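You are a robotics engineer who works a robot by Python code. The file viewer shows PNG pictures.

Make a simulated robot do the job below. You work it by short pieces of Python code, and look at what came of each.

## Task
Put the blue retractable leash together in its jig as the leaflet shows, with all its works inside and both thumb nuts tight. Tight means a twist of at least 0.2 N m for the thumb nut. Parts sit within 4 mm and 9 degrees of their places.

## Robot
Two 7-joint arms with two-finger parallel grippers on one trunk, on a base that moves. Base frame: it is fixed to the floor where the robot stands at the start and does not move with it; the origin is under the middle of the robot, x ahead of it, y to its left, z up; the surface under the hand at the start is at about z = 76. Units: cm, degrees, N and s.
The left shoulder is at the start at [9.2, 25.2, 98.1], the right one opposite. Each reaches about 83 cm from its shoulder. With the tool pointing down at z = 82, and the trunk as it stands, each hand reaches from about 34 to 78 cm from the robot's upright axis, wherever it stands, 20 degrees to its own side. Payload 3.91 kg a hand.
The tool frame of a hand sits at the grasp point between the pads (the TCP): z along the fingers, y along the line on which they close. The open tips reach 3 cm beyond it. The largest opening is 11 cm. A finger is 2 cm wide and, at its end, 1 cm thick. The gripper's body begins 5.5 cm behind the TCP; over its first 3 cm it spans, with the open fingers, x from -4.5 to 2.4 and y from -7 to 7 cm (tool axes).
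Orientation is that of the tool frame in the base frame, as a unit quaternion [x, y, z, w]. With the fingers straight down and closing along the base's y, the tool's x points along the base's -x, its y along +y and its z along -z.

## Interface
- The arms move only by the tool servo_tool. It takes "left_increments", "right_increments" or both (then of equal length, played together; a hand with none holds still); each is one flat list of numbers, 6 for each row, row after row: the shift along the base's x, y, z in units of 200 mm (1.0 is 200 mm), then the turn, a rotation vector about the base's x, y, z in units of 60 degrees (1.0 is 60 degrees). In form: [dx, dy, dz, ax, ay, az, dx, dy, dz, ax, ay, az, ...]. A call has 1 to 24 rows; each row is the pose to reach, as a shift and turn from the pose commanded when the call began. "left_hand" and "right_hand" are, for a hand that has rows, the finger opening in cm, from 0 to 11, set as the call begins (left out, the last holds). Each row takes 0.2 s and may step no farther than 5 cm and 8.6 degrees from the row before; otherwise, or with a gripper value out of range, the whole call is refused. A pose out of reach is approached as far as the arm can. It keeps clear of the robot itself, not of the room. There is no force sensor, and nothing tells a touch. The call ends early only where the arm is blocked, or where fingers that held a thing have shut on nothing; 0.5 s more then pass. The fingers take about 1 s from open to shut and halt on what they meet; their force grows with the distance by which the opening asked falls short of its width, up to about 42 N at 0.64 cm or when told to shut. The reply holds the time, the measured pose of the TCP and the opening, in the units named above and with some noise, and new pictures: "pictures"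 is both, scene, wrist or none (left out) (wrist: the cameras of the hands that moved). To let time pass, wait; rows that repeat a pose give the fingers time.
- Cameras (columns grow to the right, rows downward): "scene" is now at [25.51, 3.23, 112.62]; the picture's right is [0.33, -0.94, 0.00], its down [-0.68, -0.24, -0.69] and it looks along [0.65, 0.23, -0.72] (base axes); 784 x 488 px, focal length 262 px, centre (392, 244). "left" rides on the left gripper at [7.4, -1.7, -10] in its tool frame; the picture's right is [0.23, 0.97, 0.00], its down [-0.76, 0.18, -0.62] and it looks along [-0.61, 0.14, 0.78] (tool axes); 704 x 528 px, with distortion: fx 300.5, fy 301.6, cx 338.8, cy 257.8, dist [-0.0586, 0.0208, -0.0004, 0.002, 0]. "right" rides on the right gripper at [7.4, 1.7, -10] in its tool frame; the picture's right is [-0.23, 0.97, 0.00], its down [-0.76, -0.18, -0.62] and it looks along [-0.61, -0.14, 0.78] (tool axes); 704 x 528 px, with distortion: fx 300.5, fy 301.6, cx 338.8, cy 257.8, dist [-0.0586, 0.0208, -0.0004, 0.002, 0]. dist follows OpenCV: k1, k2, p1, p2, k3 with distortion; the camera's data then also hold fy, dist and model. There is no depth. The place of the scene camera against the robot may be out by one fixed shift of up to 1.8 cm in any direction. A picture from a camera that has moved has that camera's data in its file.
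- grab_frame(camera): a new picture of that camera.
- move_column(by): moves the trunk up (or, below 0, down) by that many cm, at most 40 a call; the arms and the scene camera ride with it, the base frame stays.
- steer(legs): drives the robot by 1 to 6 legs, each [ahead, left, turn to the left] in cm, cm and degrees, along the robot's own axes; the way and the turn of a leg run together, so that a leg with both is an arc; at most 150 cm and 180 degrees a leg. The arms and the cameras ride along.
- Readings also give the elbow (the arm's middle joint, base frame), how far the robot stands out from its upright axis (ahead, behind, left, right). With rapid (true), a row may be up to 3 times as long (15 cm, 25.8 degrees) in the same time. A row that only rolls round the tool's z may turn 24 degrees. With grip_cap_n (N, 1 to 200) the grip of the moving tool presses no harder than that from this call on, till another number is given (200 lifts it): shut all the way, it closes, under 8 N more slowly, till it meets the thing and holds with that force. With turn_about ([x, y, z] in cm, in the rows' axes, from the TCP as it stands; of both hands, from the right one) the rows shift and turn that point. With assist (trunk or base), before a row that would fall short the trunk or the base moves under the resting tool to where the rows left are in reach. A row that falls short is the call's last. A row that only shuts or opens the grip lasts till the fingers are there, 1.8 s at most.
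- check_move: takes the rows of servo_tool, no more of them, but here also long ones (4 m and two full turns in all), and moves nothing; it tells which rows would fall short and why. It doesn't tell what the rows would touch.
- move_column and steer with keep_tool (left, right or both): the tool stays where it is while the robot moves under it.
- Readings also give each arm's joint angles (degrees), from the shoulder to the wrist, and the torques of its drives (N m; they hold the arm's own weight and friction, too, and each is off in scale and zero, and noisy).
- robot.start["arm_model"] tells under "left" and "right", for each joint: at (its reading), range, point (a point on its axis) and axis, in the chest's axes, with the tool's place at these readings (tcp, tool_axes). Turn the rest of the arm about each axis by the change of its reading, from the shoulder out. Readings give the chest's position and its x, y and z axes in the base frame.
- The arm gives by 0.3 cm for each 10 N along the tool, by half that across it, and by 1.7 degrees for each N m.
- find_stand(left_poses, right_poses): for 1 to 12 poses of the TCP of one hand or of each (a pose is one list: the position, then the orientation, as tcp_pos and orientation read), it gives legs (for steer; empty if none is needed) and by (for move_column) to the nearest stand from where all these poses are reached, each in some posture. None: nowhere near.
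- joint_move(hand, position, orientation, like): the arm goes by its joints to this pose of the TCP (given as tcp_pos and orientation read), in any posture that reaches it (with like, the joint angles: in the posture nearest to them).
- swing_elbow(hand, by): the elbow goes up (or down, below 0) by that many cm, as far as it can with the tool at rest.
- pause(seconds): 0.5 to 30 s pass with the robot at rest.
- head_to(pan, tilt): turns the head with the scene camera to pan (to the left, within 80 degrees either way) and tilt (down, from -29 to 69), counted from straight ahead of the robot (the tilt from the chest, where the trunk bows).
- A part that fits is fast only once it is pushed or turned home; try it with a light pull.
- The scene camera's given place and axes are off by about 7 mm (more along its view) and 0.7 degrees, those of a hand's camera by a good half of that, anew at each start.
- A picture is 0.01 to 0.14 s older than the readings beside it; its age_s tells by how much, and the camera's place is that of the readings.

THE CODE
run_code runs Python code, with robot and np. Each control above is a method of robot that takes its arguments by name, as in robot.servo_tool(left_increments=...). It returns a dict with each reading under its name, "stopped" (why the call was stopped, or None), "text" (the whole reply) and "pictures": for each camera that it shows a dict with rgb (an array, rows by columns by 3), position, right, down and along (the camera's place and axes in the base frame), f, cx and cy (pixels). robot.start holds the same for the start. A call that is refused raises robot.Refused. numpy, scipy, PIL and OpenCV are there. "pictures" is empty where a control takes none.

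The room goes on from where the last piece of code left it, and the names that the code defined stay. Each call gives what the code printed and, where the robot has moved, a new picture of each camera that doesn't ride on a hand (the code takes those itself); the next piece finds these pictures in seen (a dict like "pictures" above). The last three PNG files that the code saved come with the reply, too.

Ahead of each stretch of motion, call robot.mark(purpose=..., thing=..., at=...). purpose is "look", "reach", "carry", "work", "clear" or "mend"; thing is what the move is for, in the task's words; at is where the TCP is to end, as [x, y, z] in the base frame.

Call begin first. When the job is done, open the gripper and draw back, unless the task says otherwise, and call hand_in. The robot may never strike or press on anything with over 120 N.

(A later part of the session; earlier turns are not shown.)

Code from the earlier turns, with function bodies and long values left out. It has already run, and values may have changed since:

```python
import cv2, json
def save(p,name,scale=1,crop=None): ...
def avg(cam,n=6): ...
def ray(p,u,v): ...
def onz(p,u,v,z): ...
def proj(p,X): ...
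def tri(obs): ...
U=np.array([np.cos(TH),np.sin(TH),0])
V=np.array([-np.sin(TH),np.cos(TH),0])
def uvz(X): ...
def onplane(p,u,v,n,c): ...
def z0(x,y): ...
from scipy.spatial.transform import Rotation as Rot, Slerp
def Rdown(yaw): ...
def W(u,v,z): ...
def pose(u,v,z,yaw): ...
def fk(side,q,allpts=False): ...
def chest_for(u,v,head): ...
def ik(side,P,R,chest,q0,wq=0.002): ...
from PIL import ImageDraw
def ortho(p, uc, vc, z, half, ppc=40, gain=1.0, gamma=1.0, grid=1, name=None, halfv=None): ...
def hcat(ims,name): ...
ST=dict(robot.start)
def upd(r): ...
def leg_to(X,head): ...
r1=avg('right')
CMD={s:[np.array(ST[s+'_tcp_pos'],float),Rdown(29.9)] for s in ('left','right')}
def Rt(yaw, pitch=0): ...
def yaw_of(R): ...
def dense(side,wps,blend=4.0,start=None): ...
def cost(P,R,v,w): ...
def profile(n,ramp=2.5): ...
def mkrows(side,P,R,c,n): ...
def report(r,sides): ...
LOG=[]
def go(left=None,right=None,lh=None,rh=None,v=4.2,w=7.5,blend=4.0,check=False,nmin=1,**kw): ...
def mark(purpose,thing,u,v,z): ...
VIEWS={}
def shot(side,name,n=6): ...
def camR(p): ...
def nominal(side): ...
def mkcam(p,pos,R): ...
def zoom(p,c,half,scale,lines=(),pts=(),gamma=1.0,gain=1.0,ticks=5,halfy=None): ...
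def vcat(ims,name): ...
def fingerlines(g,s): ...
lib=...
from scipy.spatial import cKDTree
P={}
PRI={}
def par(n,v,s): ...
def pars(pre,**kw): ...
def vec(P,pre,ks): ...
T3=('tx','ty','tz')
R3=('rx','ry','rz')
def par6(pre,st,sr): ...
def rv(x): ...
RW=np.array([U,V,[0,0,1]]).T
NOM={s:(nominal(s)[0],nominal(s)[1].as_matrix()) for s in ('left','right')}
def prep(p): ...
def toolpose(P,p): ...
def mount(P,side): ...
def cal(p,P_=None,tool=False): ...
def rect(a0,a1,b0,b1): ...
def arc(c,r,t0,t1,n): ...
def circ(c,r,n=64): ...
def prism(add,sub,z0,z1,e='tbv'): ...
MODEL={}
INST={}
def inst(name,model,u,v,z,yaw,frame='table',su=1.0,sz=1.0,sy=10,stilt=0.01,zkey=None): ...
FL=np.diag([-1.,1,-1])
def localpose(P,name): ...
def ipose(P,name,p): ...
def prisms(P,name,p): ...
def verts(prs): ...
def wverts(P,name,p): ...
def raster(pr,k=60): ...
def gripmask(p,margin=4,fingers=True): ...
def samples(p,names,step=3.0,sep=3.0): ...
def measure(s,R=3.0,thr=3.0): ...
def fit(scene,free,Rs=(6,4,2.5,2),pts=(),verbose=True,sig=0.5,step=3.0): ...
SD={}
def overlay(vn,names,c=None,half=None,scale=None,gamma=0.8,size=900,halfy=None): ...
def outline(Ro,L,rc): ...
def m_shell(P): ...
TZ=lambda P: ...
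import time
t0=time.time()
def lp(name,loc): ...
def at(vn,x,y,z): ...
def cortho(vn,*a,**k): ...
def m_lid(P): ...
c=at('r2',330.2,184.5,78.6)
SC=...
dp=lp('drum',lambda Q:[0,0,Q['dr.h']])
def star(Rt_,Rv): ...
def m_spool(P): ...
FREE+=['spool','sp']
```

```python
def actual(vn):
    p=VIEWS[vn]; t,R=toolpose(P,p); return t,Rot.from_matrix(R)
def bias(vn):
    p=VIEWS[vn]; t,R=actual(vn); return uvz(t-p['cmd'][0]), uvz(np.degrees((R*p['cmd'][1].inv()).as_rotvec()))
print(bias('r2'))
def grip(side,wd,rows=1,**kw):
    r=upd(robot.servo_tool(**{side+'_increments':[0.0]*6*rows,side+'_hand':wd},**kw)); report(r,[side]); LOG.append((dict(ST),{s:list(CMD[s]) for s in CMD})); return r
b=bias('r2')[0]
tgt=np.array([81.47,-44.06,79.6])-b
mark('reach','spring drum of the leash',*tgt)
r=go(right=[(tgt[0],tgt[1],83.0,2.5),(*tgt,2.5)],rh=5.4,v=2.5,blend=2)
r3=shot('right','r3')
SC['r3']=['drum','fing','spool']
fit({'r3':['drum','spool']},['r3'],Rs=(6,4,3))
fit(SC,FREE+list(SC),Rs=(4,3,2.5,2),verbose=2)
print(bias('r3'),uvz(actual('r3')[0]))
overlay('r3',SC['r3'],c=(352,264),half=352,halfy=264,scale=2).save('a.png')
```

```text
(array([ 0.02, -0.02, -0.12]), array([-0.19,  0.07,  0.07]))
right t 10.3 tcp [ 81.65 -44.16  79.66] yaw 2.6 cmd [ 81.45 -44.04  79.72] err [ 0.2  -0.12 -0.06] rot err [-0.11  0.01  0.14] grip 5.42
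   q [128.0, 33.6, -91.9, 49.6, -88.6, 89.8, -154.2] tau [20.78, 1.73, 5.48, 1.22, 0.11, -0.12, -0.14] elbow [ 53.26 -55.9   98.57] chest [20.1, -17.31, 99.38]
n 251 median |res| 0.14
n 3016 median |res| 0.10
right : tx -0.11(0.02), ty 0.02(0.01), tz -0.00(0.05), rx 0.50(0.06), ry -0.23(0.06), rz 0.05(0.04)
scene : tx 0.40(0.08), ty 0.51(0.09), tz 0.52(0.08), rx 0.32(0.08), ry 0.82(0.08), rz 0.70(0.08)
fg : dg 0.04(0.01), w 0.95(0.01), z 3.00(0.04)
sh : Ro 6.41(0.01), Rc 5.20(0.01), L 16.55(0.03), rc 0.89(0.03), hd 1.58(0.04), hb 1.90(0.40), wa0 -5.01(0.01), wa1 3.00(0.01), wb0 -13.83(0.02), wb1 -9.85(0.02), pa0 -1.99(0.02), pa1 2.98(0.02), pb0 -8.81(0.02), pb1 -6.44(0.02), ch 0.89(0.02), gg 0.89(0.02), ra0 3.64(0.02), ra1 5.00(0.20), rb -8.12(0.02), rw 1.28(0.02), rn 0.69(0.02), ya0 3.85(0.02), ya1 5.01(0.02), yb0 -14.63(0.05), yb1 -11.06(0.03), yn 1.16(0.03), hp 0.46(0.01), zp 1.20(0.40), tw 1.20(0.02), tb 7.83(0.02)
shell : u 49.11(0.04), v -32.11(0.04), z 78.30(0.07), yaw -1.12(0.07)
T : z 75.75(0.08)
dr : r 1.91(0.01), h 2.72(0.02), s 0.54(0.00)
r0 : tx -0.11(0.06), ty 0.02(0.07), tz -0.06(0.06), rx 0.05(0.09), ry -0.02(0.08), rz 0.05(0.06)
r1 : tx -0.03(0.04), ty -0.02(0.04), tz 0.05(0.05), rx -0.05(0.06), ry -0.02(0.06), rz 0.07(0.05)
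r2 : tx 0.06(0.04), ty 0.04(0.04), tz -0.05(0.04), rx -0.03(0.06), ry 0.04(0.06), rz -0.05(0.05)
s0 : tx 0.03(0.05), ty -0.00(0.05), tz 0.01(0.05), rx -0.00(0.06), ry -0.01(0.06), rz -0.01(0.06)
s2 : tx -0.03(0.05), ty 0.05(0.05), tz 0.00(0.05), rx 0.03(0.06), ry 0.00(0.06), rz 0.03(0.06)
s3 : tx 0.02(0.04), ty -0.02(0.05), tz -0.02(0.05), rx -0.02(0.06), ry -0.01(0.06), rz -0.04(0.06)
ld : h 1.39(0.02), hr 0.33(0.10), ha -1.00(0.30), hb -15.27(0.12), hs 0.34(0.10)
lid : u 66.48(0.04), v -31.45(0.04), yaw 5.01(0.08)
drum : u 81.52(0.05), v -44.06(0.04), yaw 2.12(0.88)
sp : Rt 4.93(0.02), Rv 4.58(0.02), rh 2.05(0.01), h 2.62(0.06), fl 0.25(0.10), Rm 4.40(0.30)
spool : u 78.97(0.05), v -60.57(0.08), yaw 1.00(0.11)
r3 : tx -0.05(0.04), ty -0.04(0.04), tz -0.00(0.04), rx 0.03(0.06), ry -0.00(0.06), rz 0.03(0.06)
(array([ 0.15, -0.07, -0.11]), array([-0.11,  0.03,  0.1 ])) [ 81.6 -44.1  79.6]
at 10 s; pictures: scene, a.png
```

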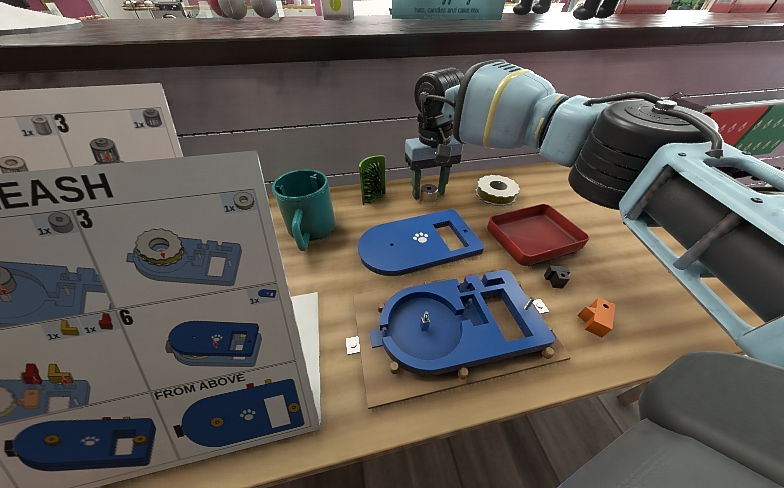

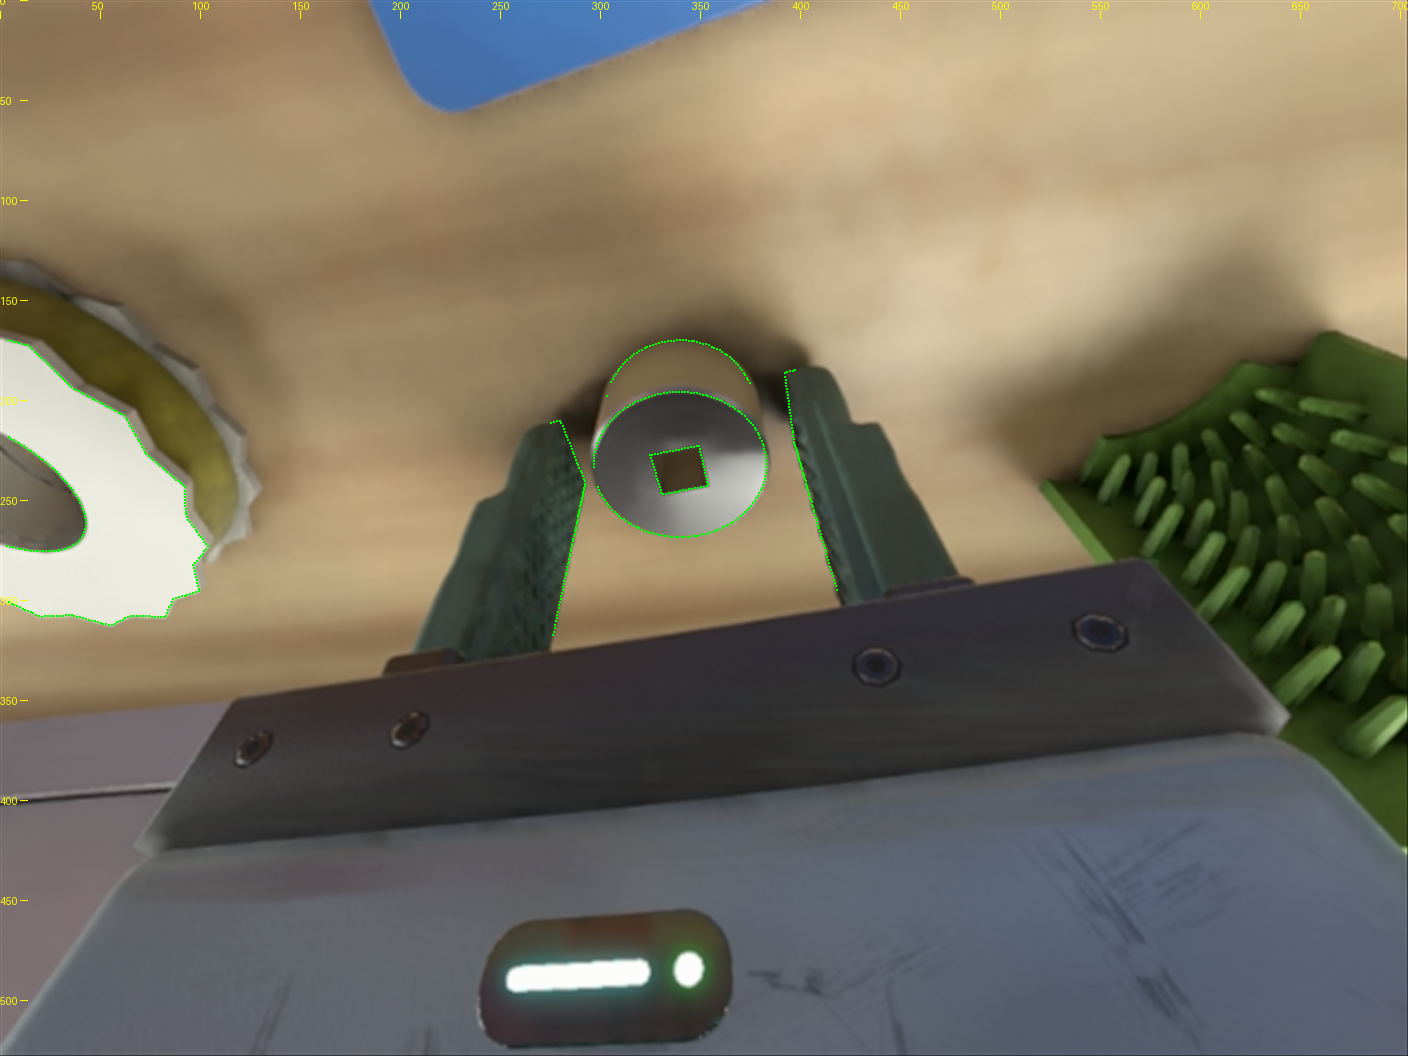

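```python
r=grip('right',0)
r4=shot('right','r4')
assert 3.4<r['right_grip_width']<4.1
def shellpt(a,b,z): 
    t,R=localpose(P,'shell'); return t+R@np.array([a,b,z])
tg=shellpt(0,0,0); 
mark('carry','spring drum onto the square post',tg[0],tg[1],80.6)
r=go(right=[(81.4,-44,88,2.5),(56,-34.5,89,-0.5),(tg[0],tg[1],86.6,-0.8)],blend=5)
r5=shot('right','r5')
inst('hdrum','drum',-0.08,0,-3.85,-0.4,frame='tool',su=0.3,sz=0.1,stilt=0.01)
fit({'r4':['hdrum']},['hdrum'],Rs=(4,3,2))
fit({'r5':['hdrum']},['hdrum'],Rs=(4,3,2))
fit({'r5':['shell','-hdrum']},['r5'],Rs=(7,5,3),verbose=2)
overlay('r5',['shell','hdrum','fing'],c=(352,264),half=352,halfy=264,scale=2).save('a.png')
zoom(r5,(340,190),90,6).save('b.png')
```

```text
right t 11.3 tcp [ 81.65 -44.15  79.68] yaw 2.6 cmd [ 81.45 -44.04  79.72] err [ 0.2  -0.11 -0.04] rot err [-0.11  0.01  0.14] grip 3.84
   q [128.0, 33.6, -91.8, 49.7, -88.6, 89.8, -154.1] tau [20.57, 1.47, 5.57, 0.88, 0.15, -0.06, -0.2] elbow [ 53.26 -55.9   98.57] chest [20.1, -17.3, 99.38]
right t 14.4 tcp [ 49.19 -32.16  86.46] yaw -0.6 cmd [ 49.11 -32.11  86.6 ] err [ 0.09 -0.06 -0.14] rot err [-0.04 -0.23  0.2 ] grip 3.84
   q [140.2, 46.2, -90.0, 129.9, -76.7, 91.6, -83.0] tau [12.54, 0.96, 6.72, -0.91, 0.17, -0.05, -0.22] elbow [ 49.34 -63.   104.02] chest [20.2, -17.31, 99.29]
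n 102 median |res| 0.11
hdrum : u -0.05(0.01), v -0.00(0.01), z -3.90(0.02), yaw -0.76(1.13)
n 101 median |res| 0.12
hdrum : u -0.08(0.01), v -0.00(0.00), z -3.85(0.02), yaw -1.06(1.06)
n 605 median |res| 0.18
r5 : tx -0.06(0.01), ty -0.05(0.01), tz -0.00(0.01), rx 0.04(0.04), ry 0.16(0.05), rz 0.07(0.02)
at 14 s; pictures: scene, a.png, b.png
```

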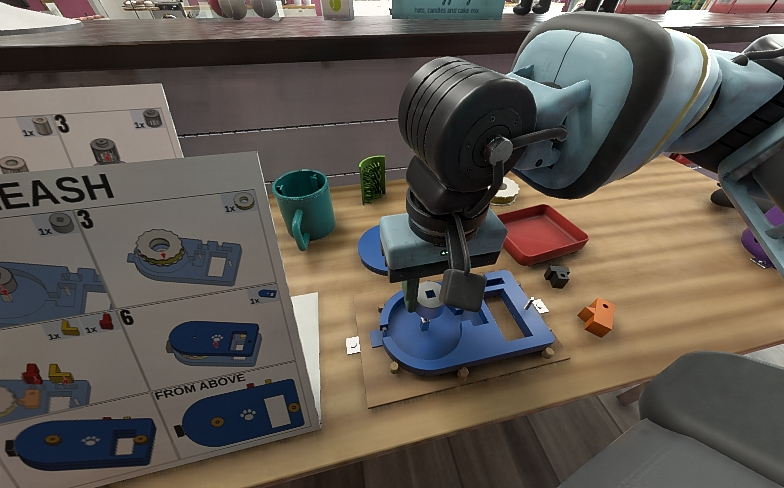

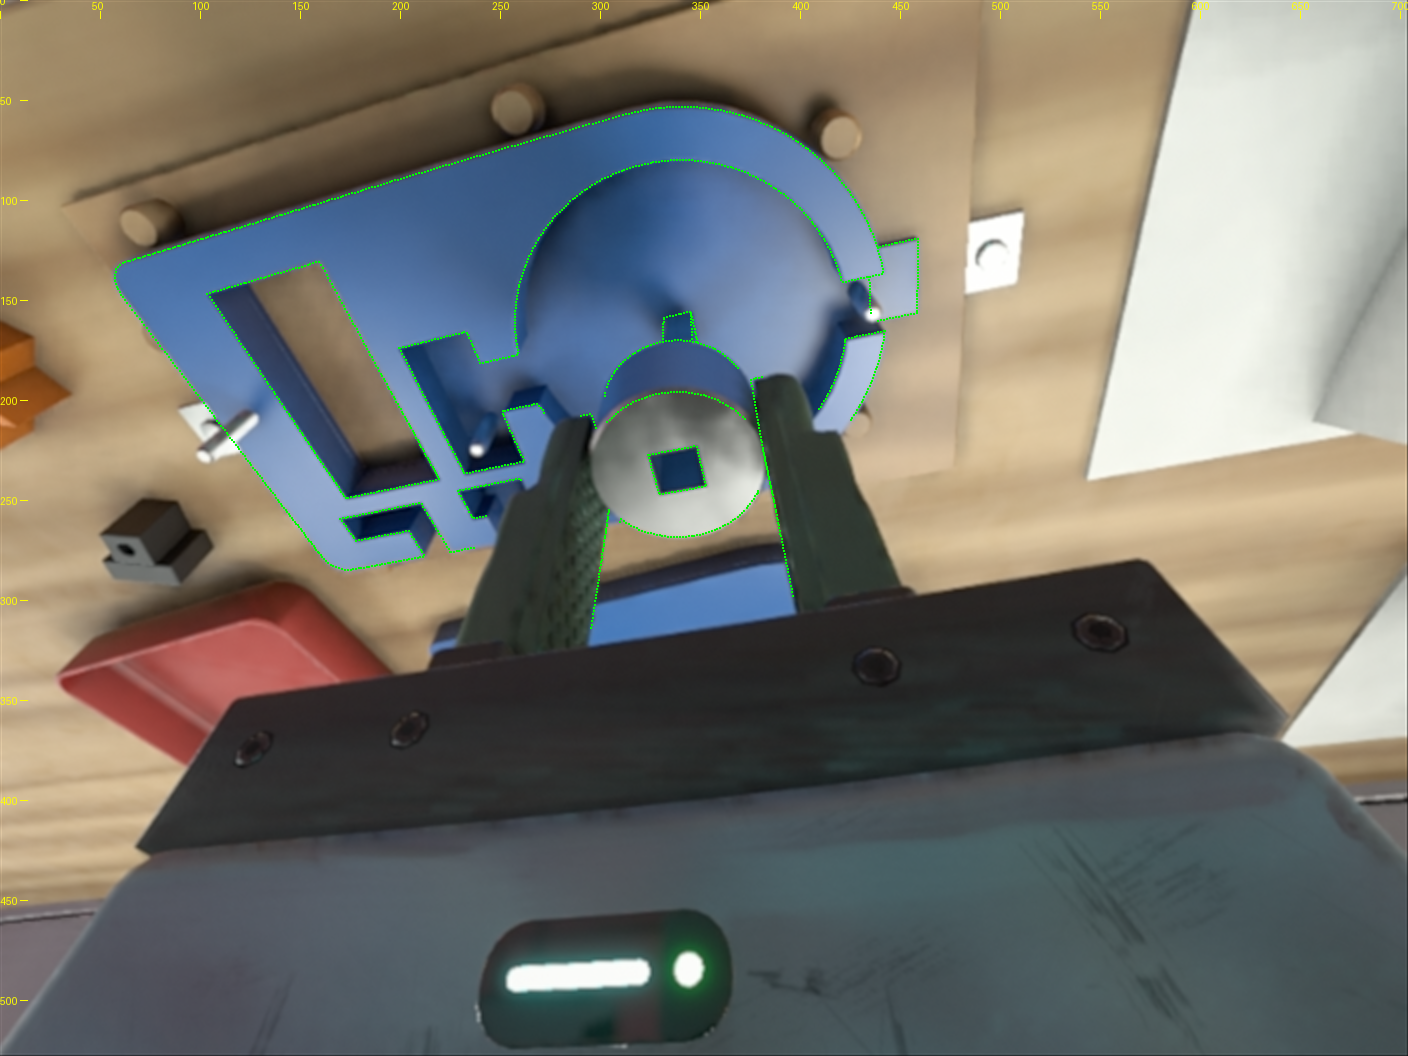

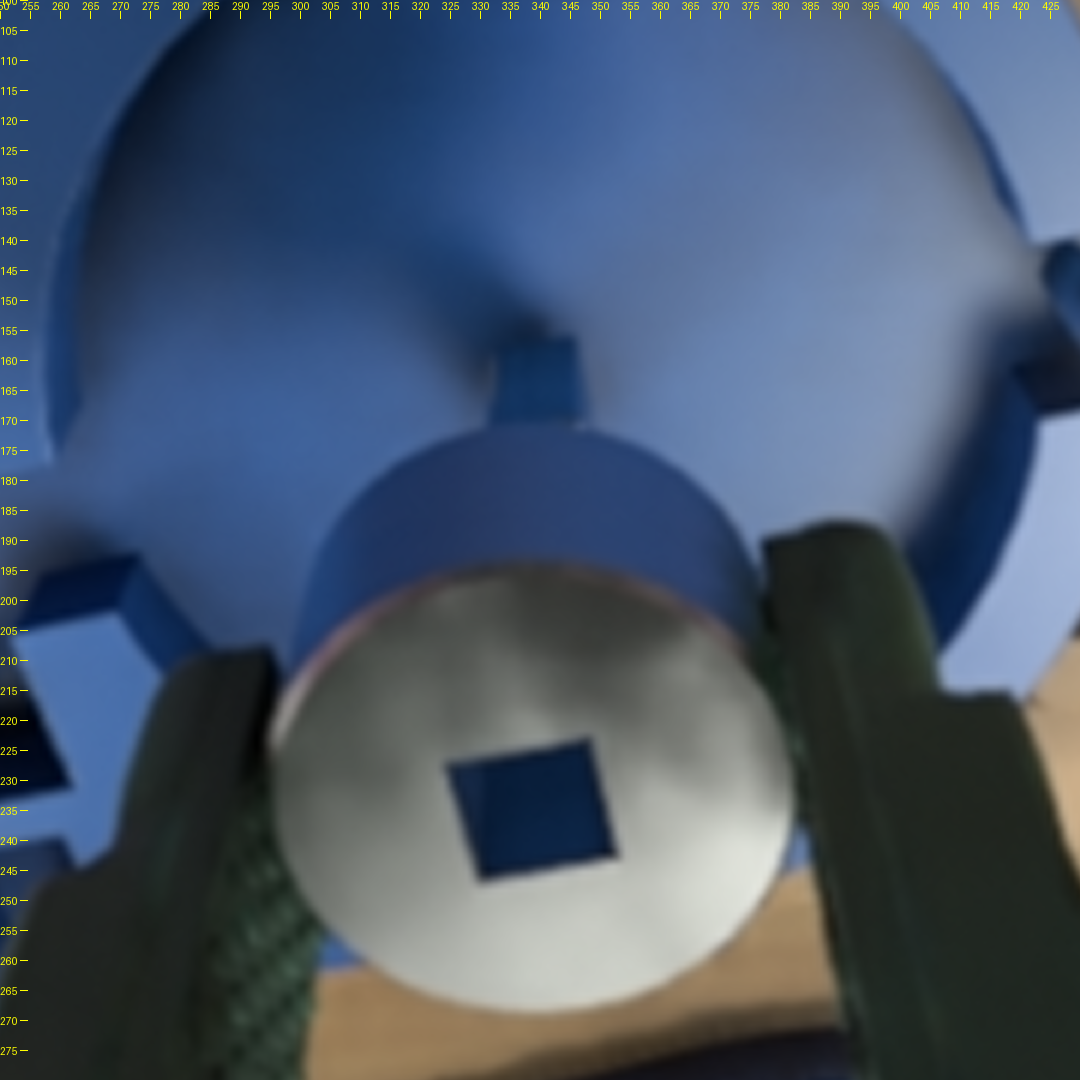

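```python
SC['r5']=['shell','hdrum','fing']; FREE+=['hdrum']
fit(SC,FREE+list(SC),Rs=(3,2.5,2),verbose=1)
def rel(name,vn,ref='shell',loc=(0,0,0)):
    p=VIEWS[vn]; t,R=ipose(P,name,p); ts,Rs_=ipose(P,ref,p)
    return Rs_.T@(t+R@np.array(loc,float)-ts), np.degrees(Rot.from_matrix(Rs_.T@R).as_rotvec())
print(rel('hdrum','r5'),bias('r5'))
```

```text
n 3785 median |res| 0.11
right : tx -0.13(0.01), ty 0.02(0.01), tz -0.00(0.04), rx 0.56(0.05), ry -0.25(0.05), rz 0.07(0.04)
scene : tx 0.34(0.07), ty 0.48(0.08), tz 0.53(0.08), rx 0.29(0.08), ry 0.86(0.08), rz 0.73(0.07)
fg : dg 0.03(0.00), w 0.95(0.01), z 3.00(0.04)
sh : Ro 6.40(0.01), Rc 5.21(0.01), L 16.56(0.02), rc 0.85(0.03), hd 1.62(0.02), hb 1.90(0.40), wa0 -5.01(0.01), wa1 3.01(0.01), wb0 -13.85(0.02), wb1 -9.86(0.01), pa0 -2.00(0.01), pa1 2.99(0.01), pb0 -8.83(0.01), pb1 -6.46(0.01), ch 0.90(0.01), gg 0.91(0.01), ra0 3.63(0.01), ra1 5.01(0.03), rb -8.14(0.02), rw 1.28(0.02), rn 0.70(0.02), ya0 3.84(0.01), ya1 5.00(0.02), yb0 -14.63(0.03), yb1 -11.07(0.02), yn 1.16(0.02), hp 0.45(0.01), zp 1.20(0.40), tw 1.18(0.01), tb 7.81(0.01)
shell : u 49.14(0.03), v -32.08(0.04), z 78.29(0.06), yaw -1.20(0.06)
T : z 75.74(0.06)
dr : r 1.91(0.01), h 2.72(0.01), s 0.54(0.00)
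ld : h 1.39(0.02), hr 0.33(0.10), ha -1.00(0.30), hb -15.28(0.13), hs 0.36(0.10)
lid : u 66.50(0.04), v -31.43(0.03), yaw 4.95(0.07)
drum : u 81.53(0.05), v -44.06(0.04), yaw 1.94(0.90)
sp : Rt 4.93(0.02), Rv 4.58(0.02), rh 2.05(0.01), h 2.62(0.05), fl 0.25(0.10), Rm 4.40(0.30)
spool : u 78.96(0.05), v -60.57(0.07), yaw 0.98(0.11)
hdrum : u -0.07(0.02), v 0.00(0.01), z -3.86(0.05), yaw -1.22(1.09)
(array([-0.04, -0.07,  4.37]), array([-0.03, -0.09, -0.65])) (array([ 0.05, -0.04, -0.07]), array([-0.04, -0.09,  0.17]))
at 14 s; pictures: none, as the robot has not moved
```

```python
def aim(name,vn,a,b,z,yaw=0,ref='shell',loc=(0,0,0),tilt=False):
    # commanded TCP pose that puts the held part's point loc at (a,b,z) of ref, from view vn
    p=VIEWS[vn]; t,R=ipose(P,name,p); ts,Rs_=ipose(P,ref,p); tt,Rt_=toolpose(P,p)
    x=t+R@np.array(loc,float)
    if yaw is None: d=np.zeros(3)
    else: d=Rot.from_matrix(Rs_@rv([0,0,yaw])@R.T).as_rotvec()
    if not tilt: d[:2]=0
    D=Rot.from_rotvec(d); new=ts+Rs_@np.array([a,b,z])+D.apply(tt-x)
    return (*uvz(p['cmd'][0]+new-tt),D*p['cmd'][1])
def track(side,vn,names,Rs=(6,4,2.5,2),extra=()):
    p=shot(side,vn); prep(p); fit({vn:names},[vn]+list(extra),Rs=Rs); SC[vn]=names; return p
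w=aim('hdrum','r5',0,0,1.6)
r=go(right=[w],v=1.5)
track('right','r6',['shell','hdrum'])
print(rel('hdrum','r6'),bias('r6'))
```

```text
right t 15.4 tcp [ 49.32 -32.01  83.68] yaw -0.2 cmd [ 49.15 -32.03  83.83] err [ 0.17  0.02 -0.15] rot err [-0.26 -0.19 -0.  ] grip 3.84
   q [136.9, 46.2, -91.9, 130.8, -81.2, 89.7, -82.9] tau [12.59, 1.09, 6.55, -0.28, 0.09, -0.11, -0.24] elbow [ 49.73 -63.08 102.65] chest [20.2, -17.3, 99.29]
n 789 median |res| 0.14
(array([-0.01,  0.02,  1.57]), array([-0.12, -0.04, -0.18])) (array([ 0.05, -0.01, -0.11]), array([-0.12, -0.03, -0.01]))
at 15 s; pictures: scene
```

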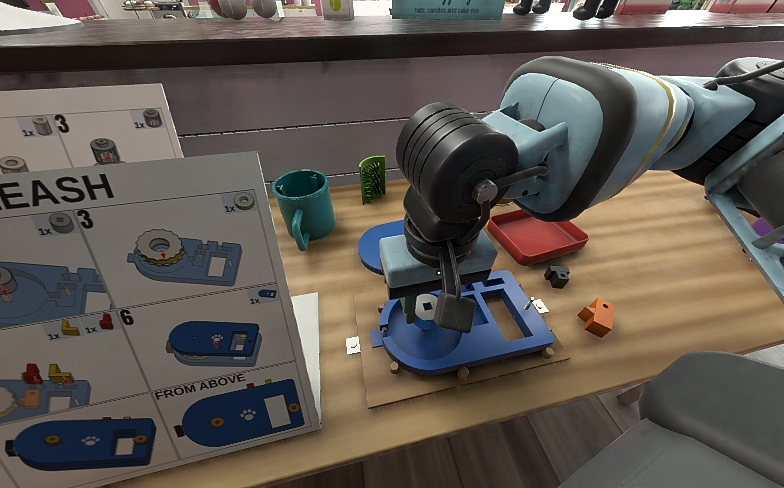

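```python
def wrench(side,st1,st0):
    q=st1[side+'_joint angles']; p,r,pts,axs=fk(side,q,True); A=np.array(st1['chest axes']).T
    J=np.array([np.r_[RW.T@A@np.cross(a,(p-x)/100),RW.T@A@a] for a,x in zip(axs,pts)])
    dt=np.array(st1[side+'_joint torques'])-np.array(st0[side+'_joint torques']); wt=1/np.array([.5,.5,.3,.3,.08,.08,.05])
    reg=np.diag([1/50]*3+[1/0.5]*3)
    return -np.linalg.lstsq(np.vstack([J*wt[:,None],reg]),np.r_[dt*wt,np.zeros(6)],rcond=None)[0]
st0=dict(ST)
mark('work','press the spring drum home on the post',*aim('hdrum','r6',0,0,-1.62)[:3])
r=go(right=[aim('hdrum','r6',0,0,-1.62-0.3)],v=0.8)
print('wrench on hand',wrench('right',ST,st0))
p=shot('right','r7'); prep(p)
fit({'r7':['hdrum']},['hdrum'],Rs=(4,3,2))
fit({'r7':['shell','-hdrum']},['r7'])
print(rel('hdrum','r7'),bias('r7'))
overlay('r7',['shell','hdrum'],c=(340,220),half=150,halfy=130,scale=4).save('a.png')
```

```text
right t 16.9 tcp [ 49.31 -32.06  80.59] yaw -0.2 cmd [ 49.16 -32.06  80.34] err [ 0.15 -0.01  0.25] rot err [-0.13 -0.1  -0.18] grip 3.84
   q [133.0, 46.3, -94.0, 131.3, -86.5, 87.6, -82.5] tau [10.22, 0.77, 4.64, 0.48, 0.08, -0.29, -0.24] elbow [ 50.23 -62.87 100.74] chest [20.16, -17.32, 99.3]
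wrench on hand [ 1.73 -0.31  7.57 -0.12  0.31 -0.  ]
n 103 median |res| 0.15
hdrum : u -0.08(0.01), v 0.00(0.01), z -3.84(0.02), yaw -1.25(1.24)
n 729 median |res| 0.18
(array([-0.02,  0.03, -1.56]), array([-0.05,  0.01, -0.17])) (array([0.03, 0.01, 0.23]), array([-0.05,  0.01, -0.14]))
at 17 s; pictures: scene, a.png
```

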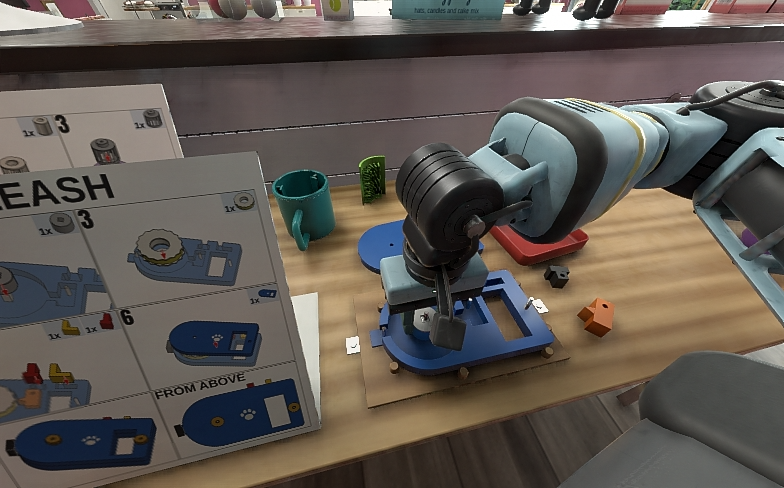

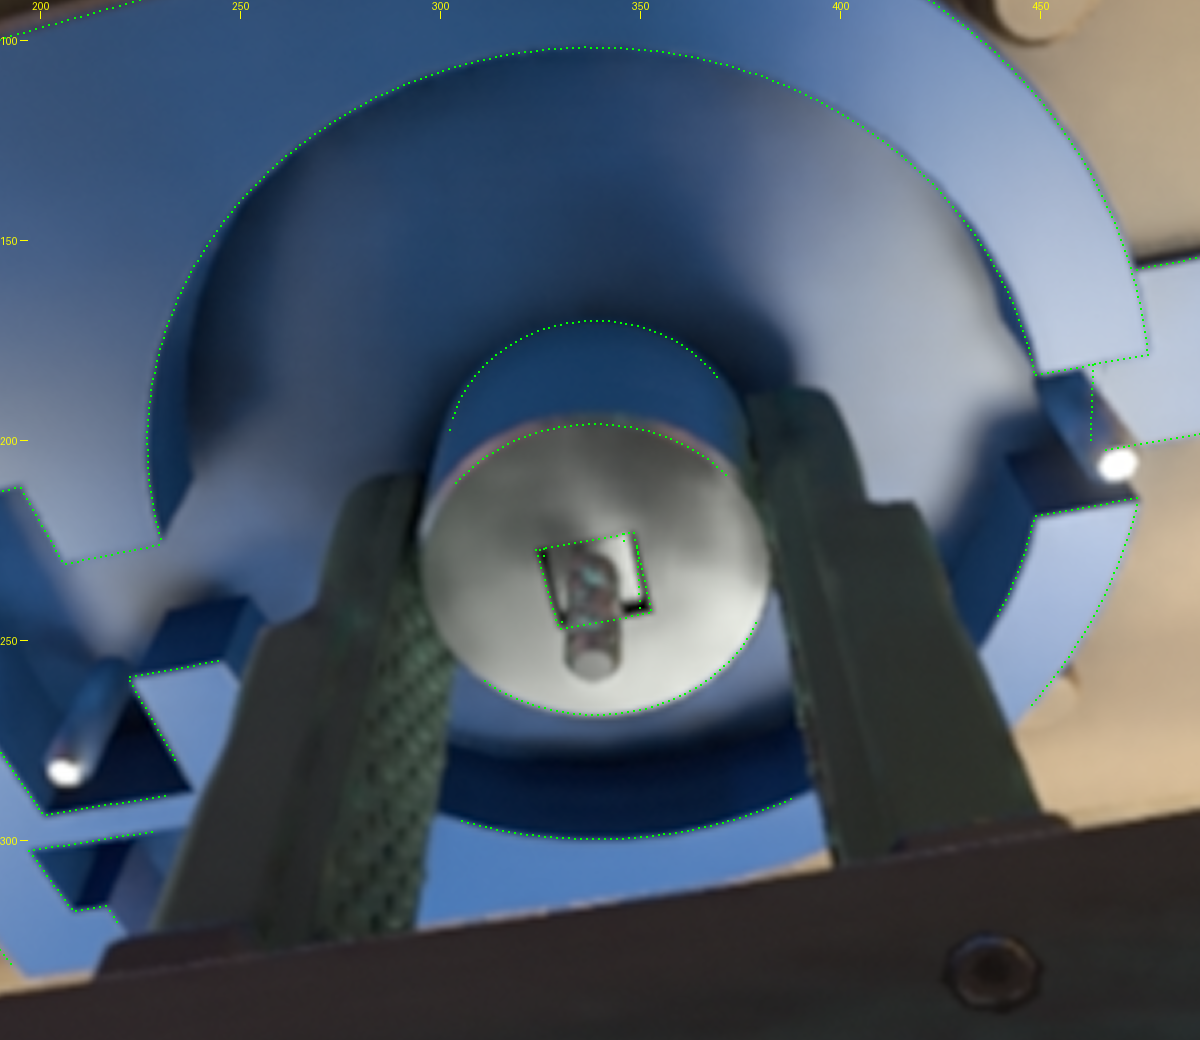

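```python
SC['r7']=['shell','hdrum']
def here(side,du=0,dv=0,dz=0,dyaw=0): return (*(uvz(CMD[side][0])+[du,dv,dz]),Rot.from_euler('z',dyaw,degrees=True)*CMD[side][1])
def recheck(side,vn,held,others=('shell',)):
    p=shot(side,vn); prep(p)
    fit({vn:[held]},[held],Rs=(4,3,2))
    fit({vn:list(others)+['-'+held]},[vn]); print('rel',rel(held,vn),'bias',bias(vn)); return p
r=go(right=[here('right',dz=-0.45)],v=0.8)
print('wrench on hand',wrench('right',ST,st0)); recheck('right','r8','hdrum')
mark('work','light pull on the spring drum',*here('right',dz=1.0)[:3])
r=go(right=[here('right',dz=1.0)],v=0.8)
print('wrench on hand',wrench('right',ST,st0)); recheck('right','r9','hdrum')
hcat([zoom(VIEWS[n],(340,230),60,4.4) for n in ('r7','r8','r9')],'a.png')
```

```text
right t 17.6 tcp [ 49.31 -32.06  80.59] yaw -0.3 cmd [ 49.16 -32.06  79.89] err [ 0.15 -0.01  0.7 ] rot err [-0.03 -0.23 -0.3 ] grip 3.84
   q [132.9, 46.3, -93.9, 131.3, -86.6, 87.7, -82.6] tau [7.07, 0.21, 2.02, 0.53, -0.14, -0.48, -0.22] elbow [ 50.23 -62.87 100.74] chest [20.14, -17.34, 99.33]
wrench on hand [ 1.32 -2.05 18.15 -0.01  0.43  0.02]
n 101 median |res| 0.18
hdrum : u -0.08(0.01), v 0.00(0.01), z -3.83(0.02), yaw -1.33(1.28)
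n 730 median |res| 0.18
rel (array([-0.03,  0.03, -1.56]), array([-0.02, -0.02, -0.25])) bias (array([0.03, 0.01, 0.68]), array([-0.02, -0.02, -0.15]))
right t 18.5 tcp [ 49.25 -32.12  80.87] yaw -0.2 cmd [ 49.16 -32.06  80.89] err [ 0.09 -0.06 -0.02] rot err [-0.13 -0.1  -0.18] grip 3.84
   q [133.1, 46.2, -93.7, 131.4, -86.2, 88.0, -82.4] tau [13.46, 0.59, 6.77, 0.55, 0.23, -0.01, -0.19] elbow [ 50.15 -62.8  100.73] chest [20.06, -17.32, 99.4]
wrench on hand [ 2.72 -0.11 -1.8   0.14  0.39  0.05]
n 101 median |res| 0.13
hdrum : u -0.09(0.01), v 0.01(0.01), z -3.83(0.02), yaw 0.34(1.23)
n 731 median |res| 0.17
rel (array([-0.04,  0.04, -1.37]), array([-0.15,  0.02,  1.45])) bias (array([ 0.03,  0.02, -0.14]), array([-0.15,  0.02, -0.11]))
at 19 s; pictures: scene, a.png
```

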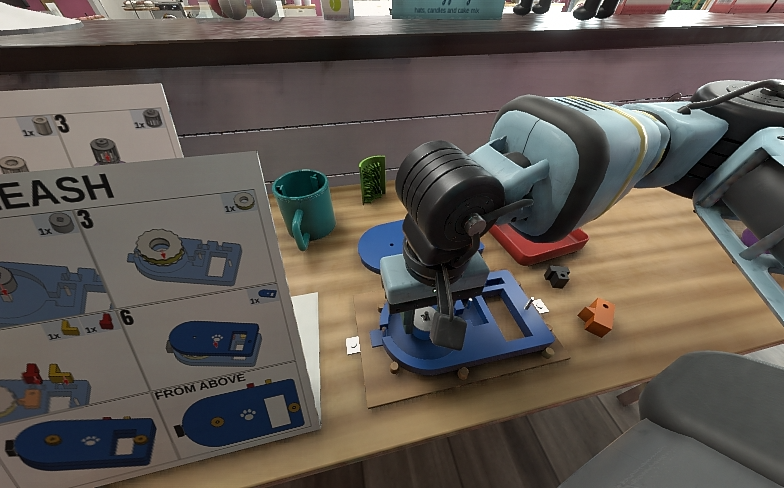

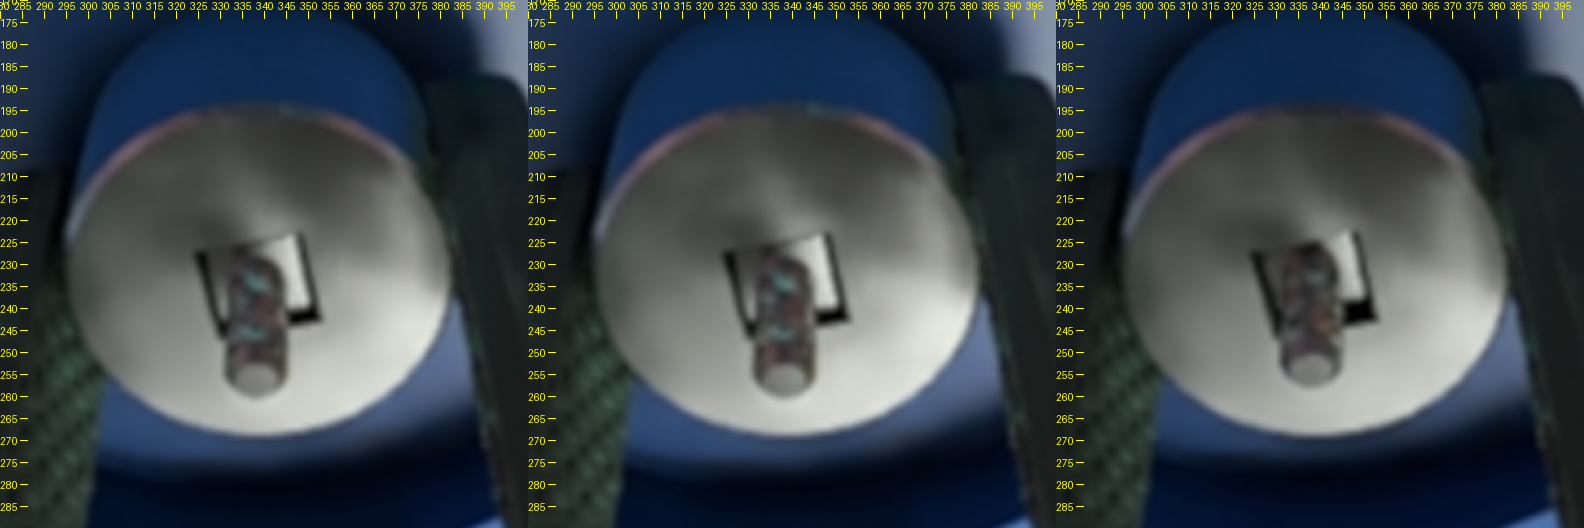

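```python
mark('work','seat the spring drum on the post',*here('right',dz=-0.35)[:3])
r=go(right=[here('right',dz=-0.35)],v=0.8)
mark('clear','spring drum',*here('right',dz=6)[:3])
r=grip('right',5.6)
mark('reach','spool',78.96,-60.57,80.6)
c=uvz(CMD['right'][0])
r=go(right=[(c[0],c[1],89,-0.3),(77.5,-59.5,86.5,-21.5)],blend=3.5,check=True)
r=go(right=[(c[0],c[1],89,-0.3),(77.5,-59.5,86.5,-21.5)],blend=3.5)
p=track('right','r10',['spool','fing'],Rs=(7,5,3,2))
print(bias('r10'))
overlay('r10',['spool','fing'],c=(352,264),half=352,halfy=264,scale=1.6).save('a.png')
s4=shot('scene','s4'); zoom(s4,(460,320),120,6,halfy=70,ticks=20).save('b.png')
```

```text
right t 19.0 tcp [ 49.45 -32.03  80.67] yaw -0.2 cmd [ 49.16 -32.06  80.54] err [0.29 0.02 0.13] rot err [-0.02 -0.11 -0.18] grip 3.84
   q [133.7, 46.2, -94.8, 131.4, -86.3, 87.1, -82.5] tau [11.99, 1.27, 5.64, 0.52, 0.18, 0.01, -0.23] elbow [ 50.15 -62.84 100.85] chest [20.04, -17.33, 99.43]
right t 19.5 tcp [ 49.31 -32.1   80.44] yaw -0.2 cmd [ 49.16 -32.06  80.54] err [ 0.15 -0.05 -0.1 ] rot err [-0.02 -0.11 -0.18] grip 5.64
   q [133.6, 46.3, -94.9, 131.4, -86.5, 87.0, -82.5] tau [12.67, 0.84, 6.45, 0.91, 0.13, -0.1, -0.17] elbow [ 50.15 -62.84 100.85] chest [20.06, -17.32, 99.42]
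14 rows: every row is in reach
right t 22.8 tcp [ 77.63 -59.61  86.35] yaw -21.4 cmd [ 77.5 -59.5  86.5] err [ 0.13 -0.11 -0.15] rot err [-0.18 -0.18  0.09] grip 5.64
   q [135.1, 53.7, -91.2, 59.9, -88.7, 97.3, -139.8] tau [16.76, -0.22, 6.35, 0.76, 0.25, -0.05, -0.18] elbow [ 47.43 -66.61 101.53] chest [20.06, -17.32, 99.43]
n 237 median |res| 0.10
(array([ 0.15, -0.18, -0.17]), array([-0.18, -0.16,  0.04]))
at 23 s; pictures: scene, a.png, b.png
```

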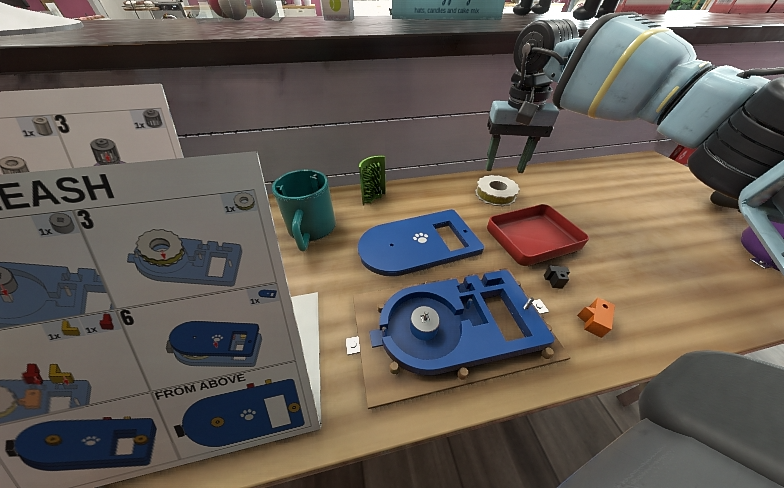

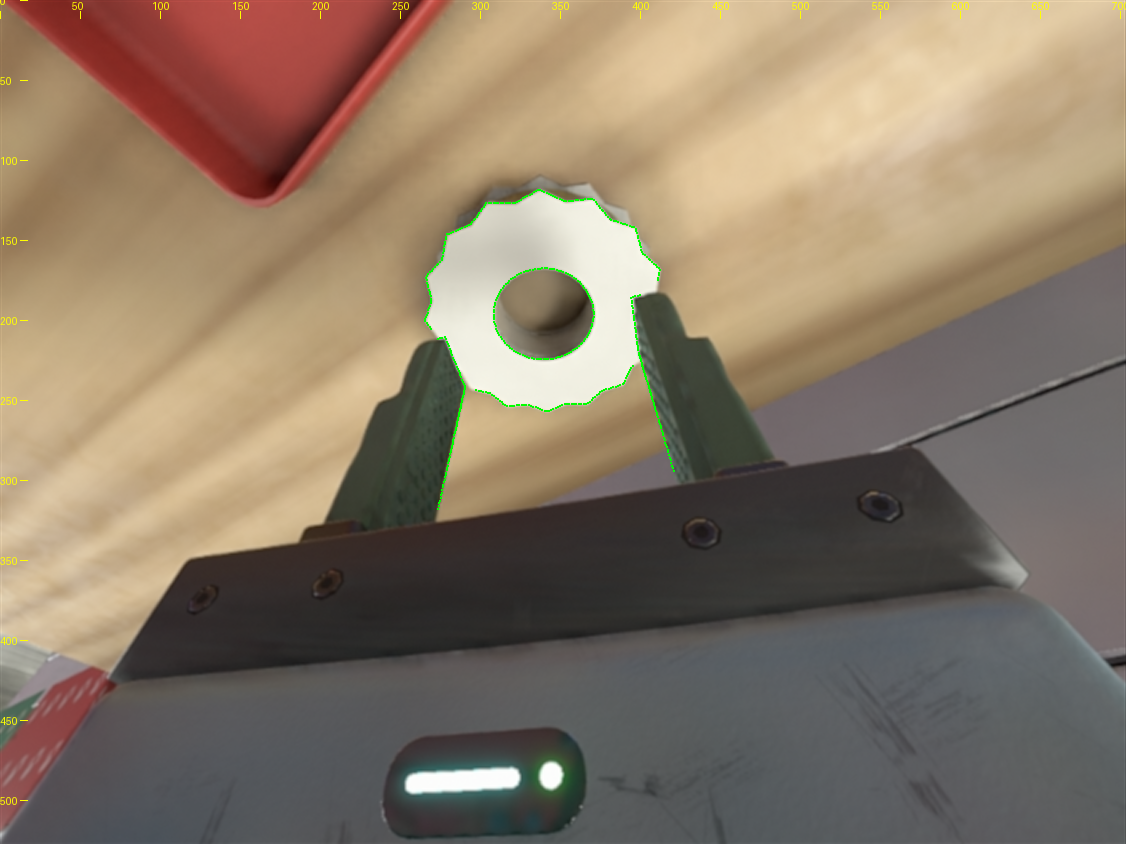

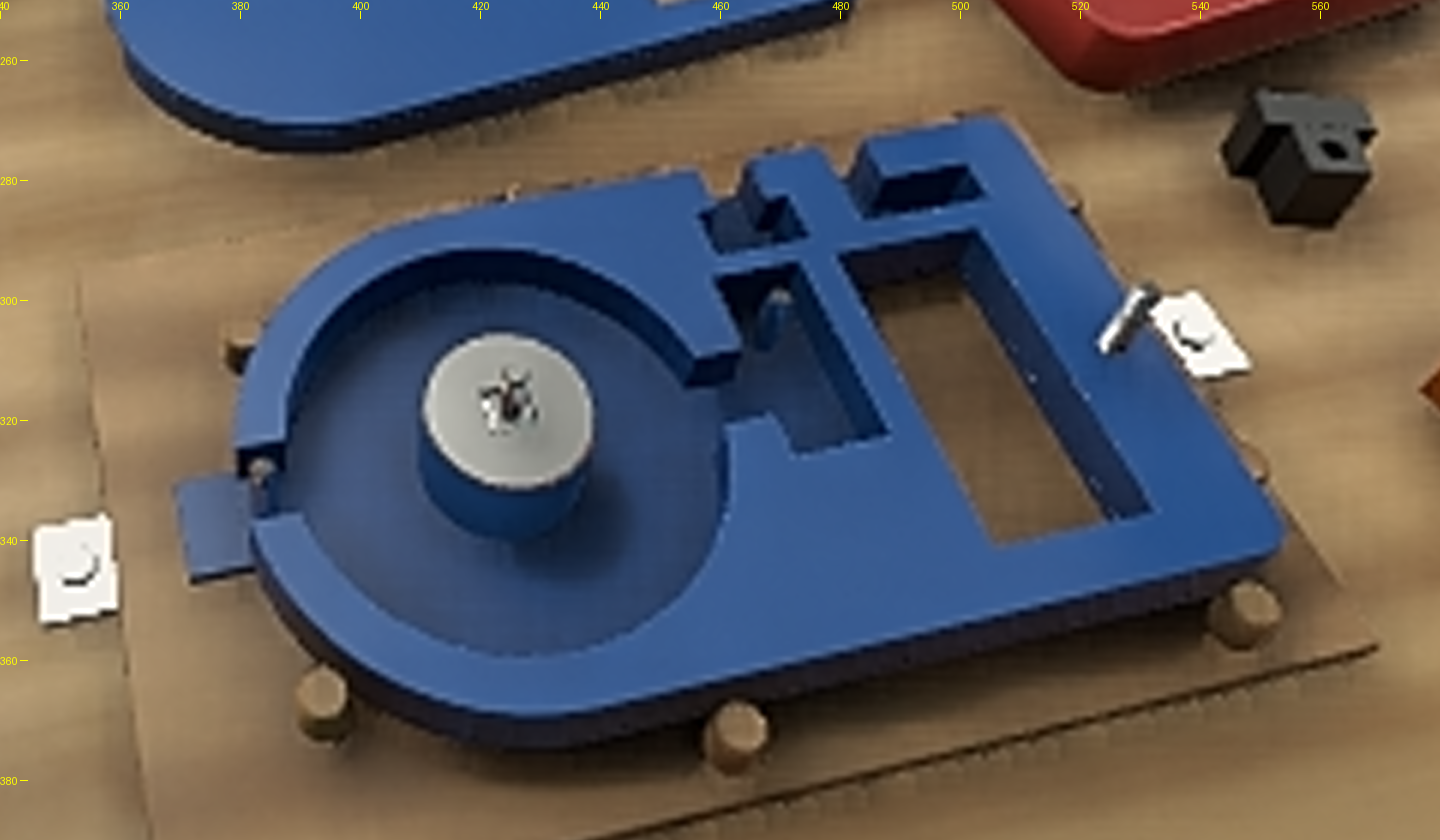

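```python
inst('hdrum','drum',-0.07,0,-3.85,-1.2,frame='tool',su=0.3,sz=0.1,stilt=0.01)
def m_spool(P):
    g=lambda k:P['sp.'+k]; st=star(g('Rt'),g('Rv')); h=circ((0,0),g('rh'))
    return [prism([st],[h],g('h')-g('fl'),g('h'),'t'),prism([circ((0,0),g('Rm'))],[h],g('fl'),g('h')-g('fl'),''),prism([st],[],0,g('fl'),'b')]
MODEL['spool']=m_spool
fit(SC,FREE+list(SC),Rs=(3,2.5,2),verbose=1)
def reach(vn,name,loc,yaw,pitch=0):
    # commanded pose for the TCP at point loc of the part, with hand yaw relative to the part
    t,R=ipose(P,name,VIEWS[vn]); b,br=bias(vn); y=np.degrees(np.arctan2(R[1,0],R[0,0]))-17.4+yaw
    return (*(uvz(t+R@np.array(loc,float))-b),Rot.from_rotvec(-np.radians(RW@br))*Rt(y,pitch))
w=reach('r10','spool',(0,0,P['sp.h']-0.8+3),-22.5); print(w[:3],yaw_of(w[3]))
mark('reach','spool',*w[:3])
r=go(right=[(w[0],w[1],84.0,w[3]),w],rh=11,v=1.0,blend=1.5)
p=track('right','r11',['spool','fing'],Rs=(7,5,3,2))
def tcp_in(vn,name):
    p=VIEWS[vn]; t,R=toolpose(P,p); ts,Rs_=ipose(P,name,p); return Rs_.T@(t-ts),np.degrees(Rot.from_matrix(Rs_.T@R@FL).as_rotvec())
print(tcp_in('r11','spool'))
overlay('r11',['spool','fing'],c=(352,264),half=352,halfy=264,scale=1.6).save('a.png')
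```

```text
n 5786 median |res| 0.12
right : tx -0.13(0.01), ty 0.02(0.01), tz -0.02(0.04), rx 0.63(0.04), ry -0.24(0.04), rz 0.08(0.04)
scene : tx 0.35(0.06), ty 0.40(0.07), tz 0.54(0.07), rx 0.26(0.07), ry 0.87(0.07), rz 0.74(0.07)
fg : dg 0.04(0.00), w 0.95(0.01), z 3.01(0.04)
sh : Ro 6.39(0.01), Rc 5.21(0.01), L 16.53(0.02), rc 0.82(0.02), hd 1.63(0.01), hb 1.90(0.40), wa0 -5.00(0.01), wa1 3.01(0.01), wb0 -13.84(0.01), wb1 -9.84(0.01), pa0 -2.01(0.01), pa1 3.00(0.01), pb0 -8.82(0.01), pb1 -6.44(0.01), ch 0.91(0.01), gg 0.92(0.01), ra0 3.62(0.01), ra1 4.99(0.02), rb -8.12(0.01), rw 1.28(0.01), rn 0.69(0.02), ya0 3.83(0.01), ya1 4.99(0.01), yb0 -14.61(0.02), yb1 -11.05(0.01), yn 1.16(0.02), hp 0.46(0.01), zp 1.20(0.40), tw 1.17(0.00), tb 7.80(0.01)
shell : u 49.14(0.03), v -32.08(0.03), z 78.37(0.05), yaw -1.23(0.05)
T : z 75.80(0.05)
dr : r 1.91(0.00), h 2.72(0.01), s 0.54(0.00)
ld : h 1.39(0.02), hr 0.33(0.10), ha -1.00(0.30), hb -15.27(0.12), hs 0.34(0.10)
lid : u 66.49(0.03), v -31.44(0.03), yaw 4.93(0.06)
drum : u 81.48(0.04), v -44.05(0.03), yaw 1.92(0.91)
sp : Rt 4.92(0.01), Rv 4.57(0.01), rh 2.05(0.00), h 2.60(0.01), fl 0.25(0.10), Rm 4.40(0.30)
spool : u 78.92(0.04), v -60.55(0.04), yaw 0.98(0.08)
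hdrum : u -0.10(0.02), v 0.01(0.01), z -3.82(0.05), yaw -1.60(0.71)
(np.float64(78.78639739288701), np.float64(-60.36681384584626), np.float64(80.76667214839384)) -21.541204336205425
right t 25.0 tcp [ 78.92 -60.44  80.74] yaw -21.5 cmd [ 78.79 -60.37  80.77] err [ 0.13 -0.07 -0.03] rot err [-0.32 -0.24  0.01] grip 10.98
   q [130.6, 52.2, -94.5, 55.5, -87.4, 90.1, -142.8] tau [17.2, 0.99, 6.15, 1.06, 0.15, -0.11, -0.16] elbow [ 48.26 -65.79  99.37] chest [20.07, -17.31, 99.37]
n 389 median |res| 0.15
(array([-0.03,  0.11,  4.85]), array([ -0.11,  -0.04, -22.53]))
at 25 s; pictures: scene, a.png
```

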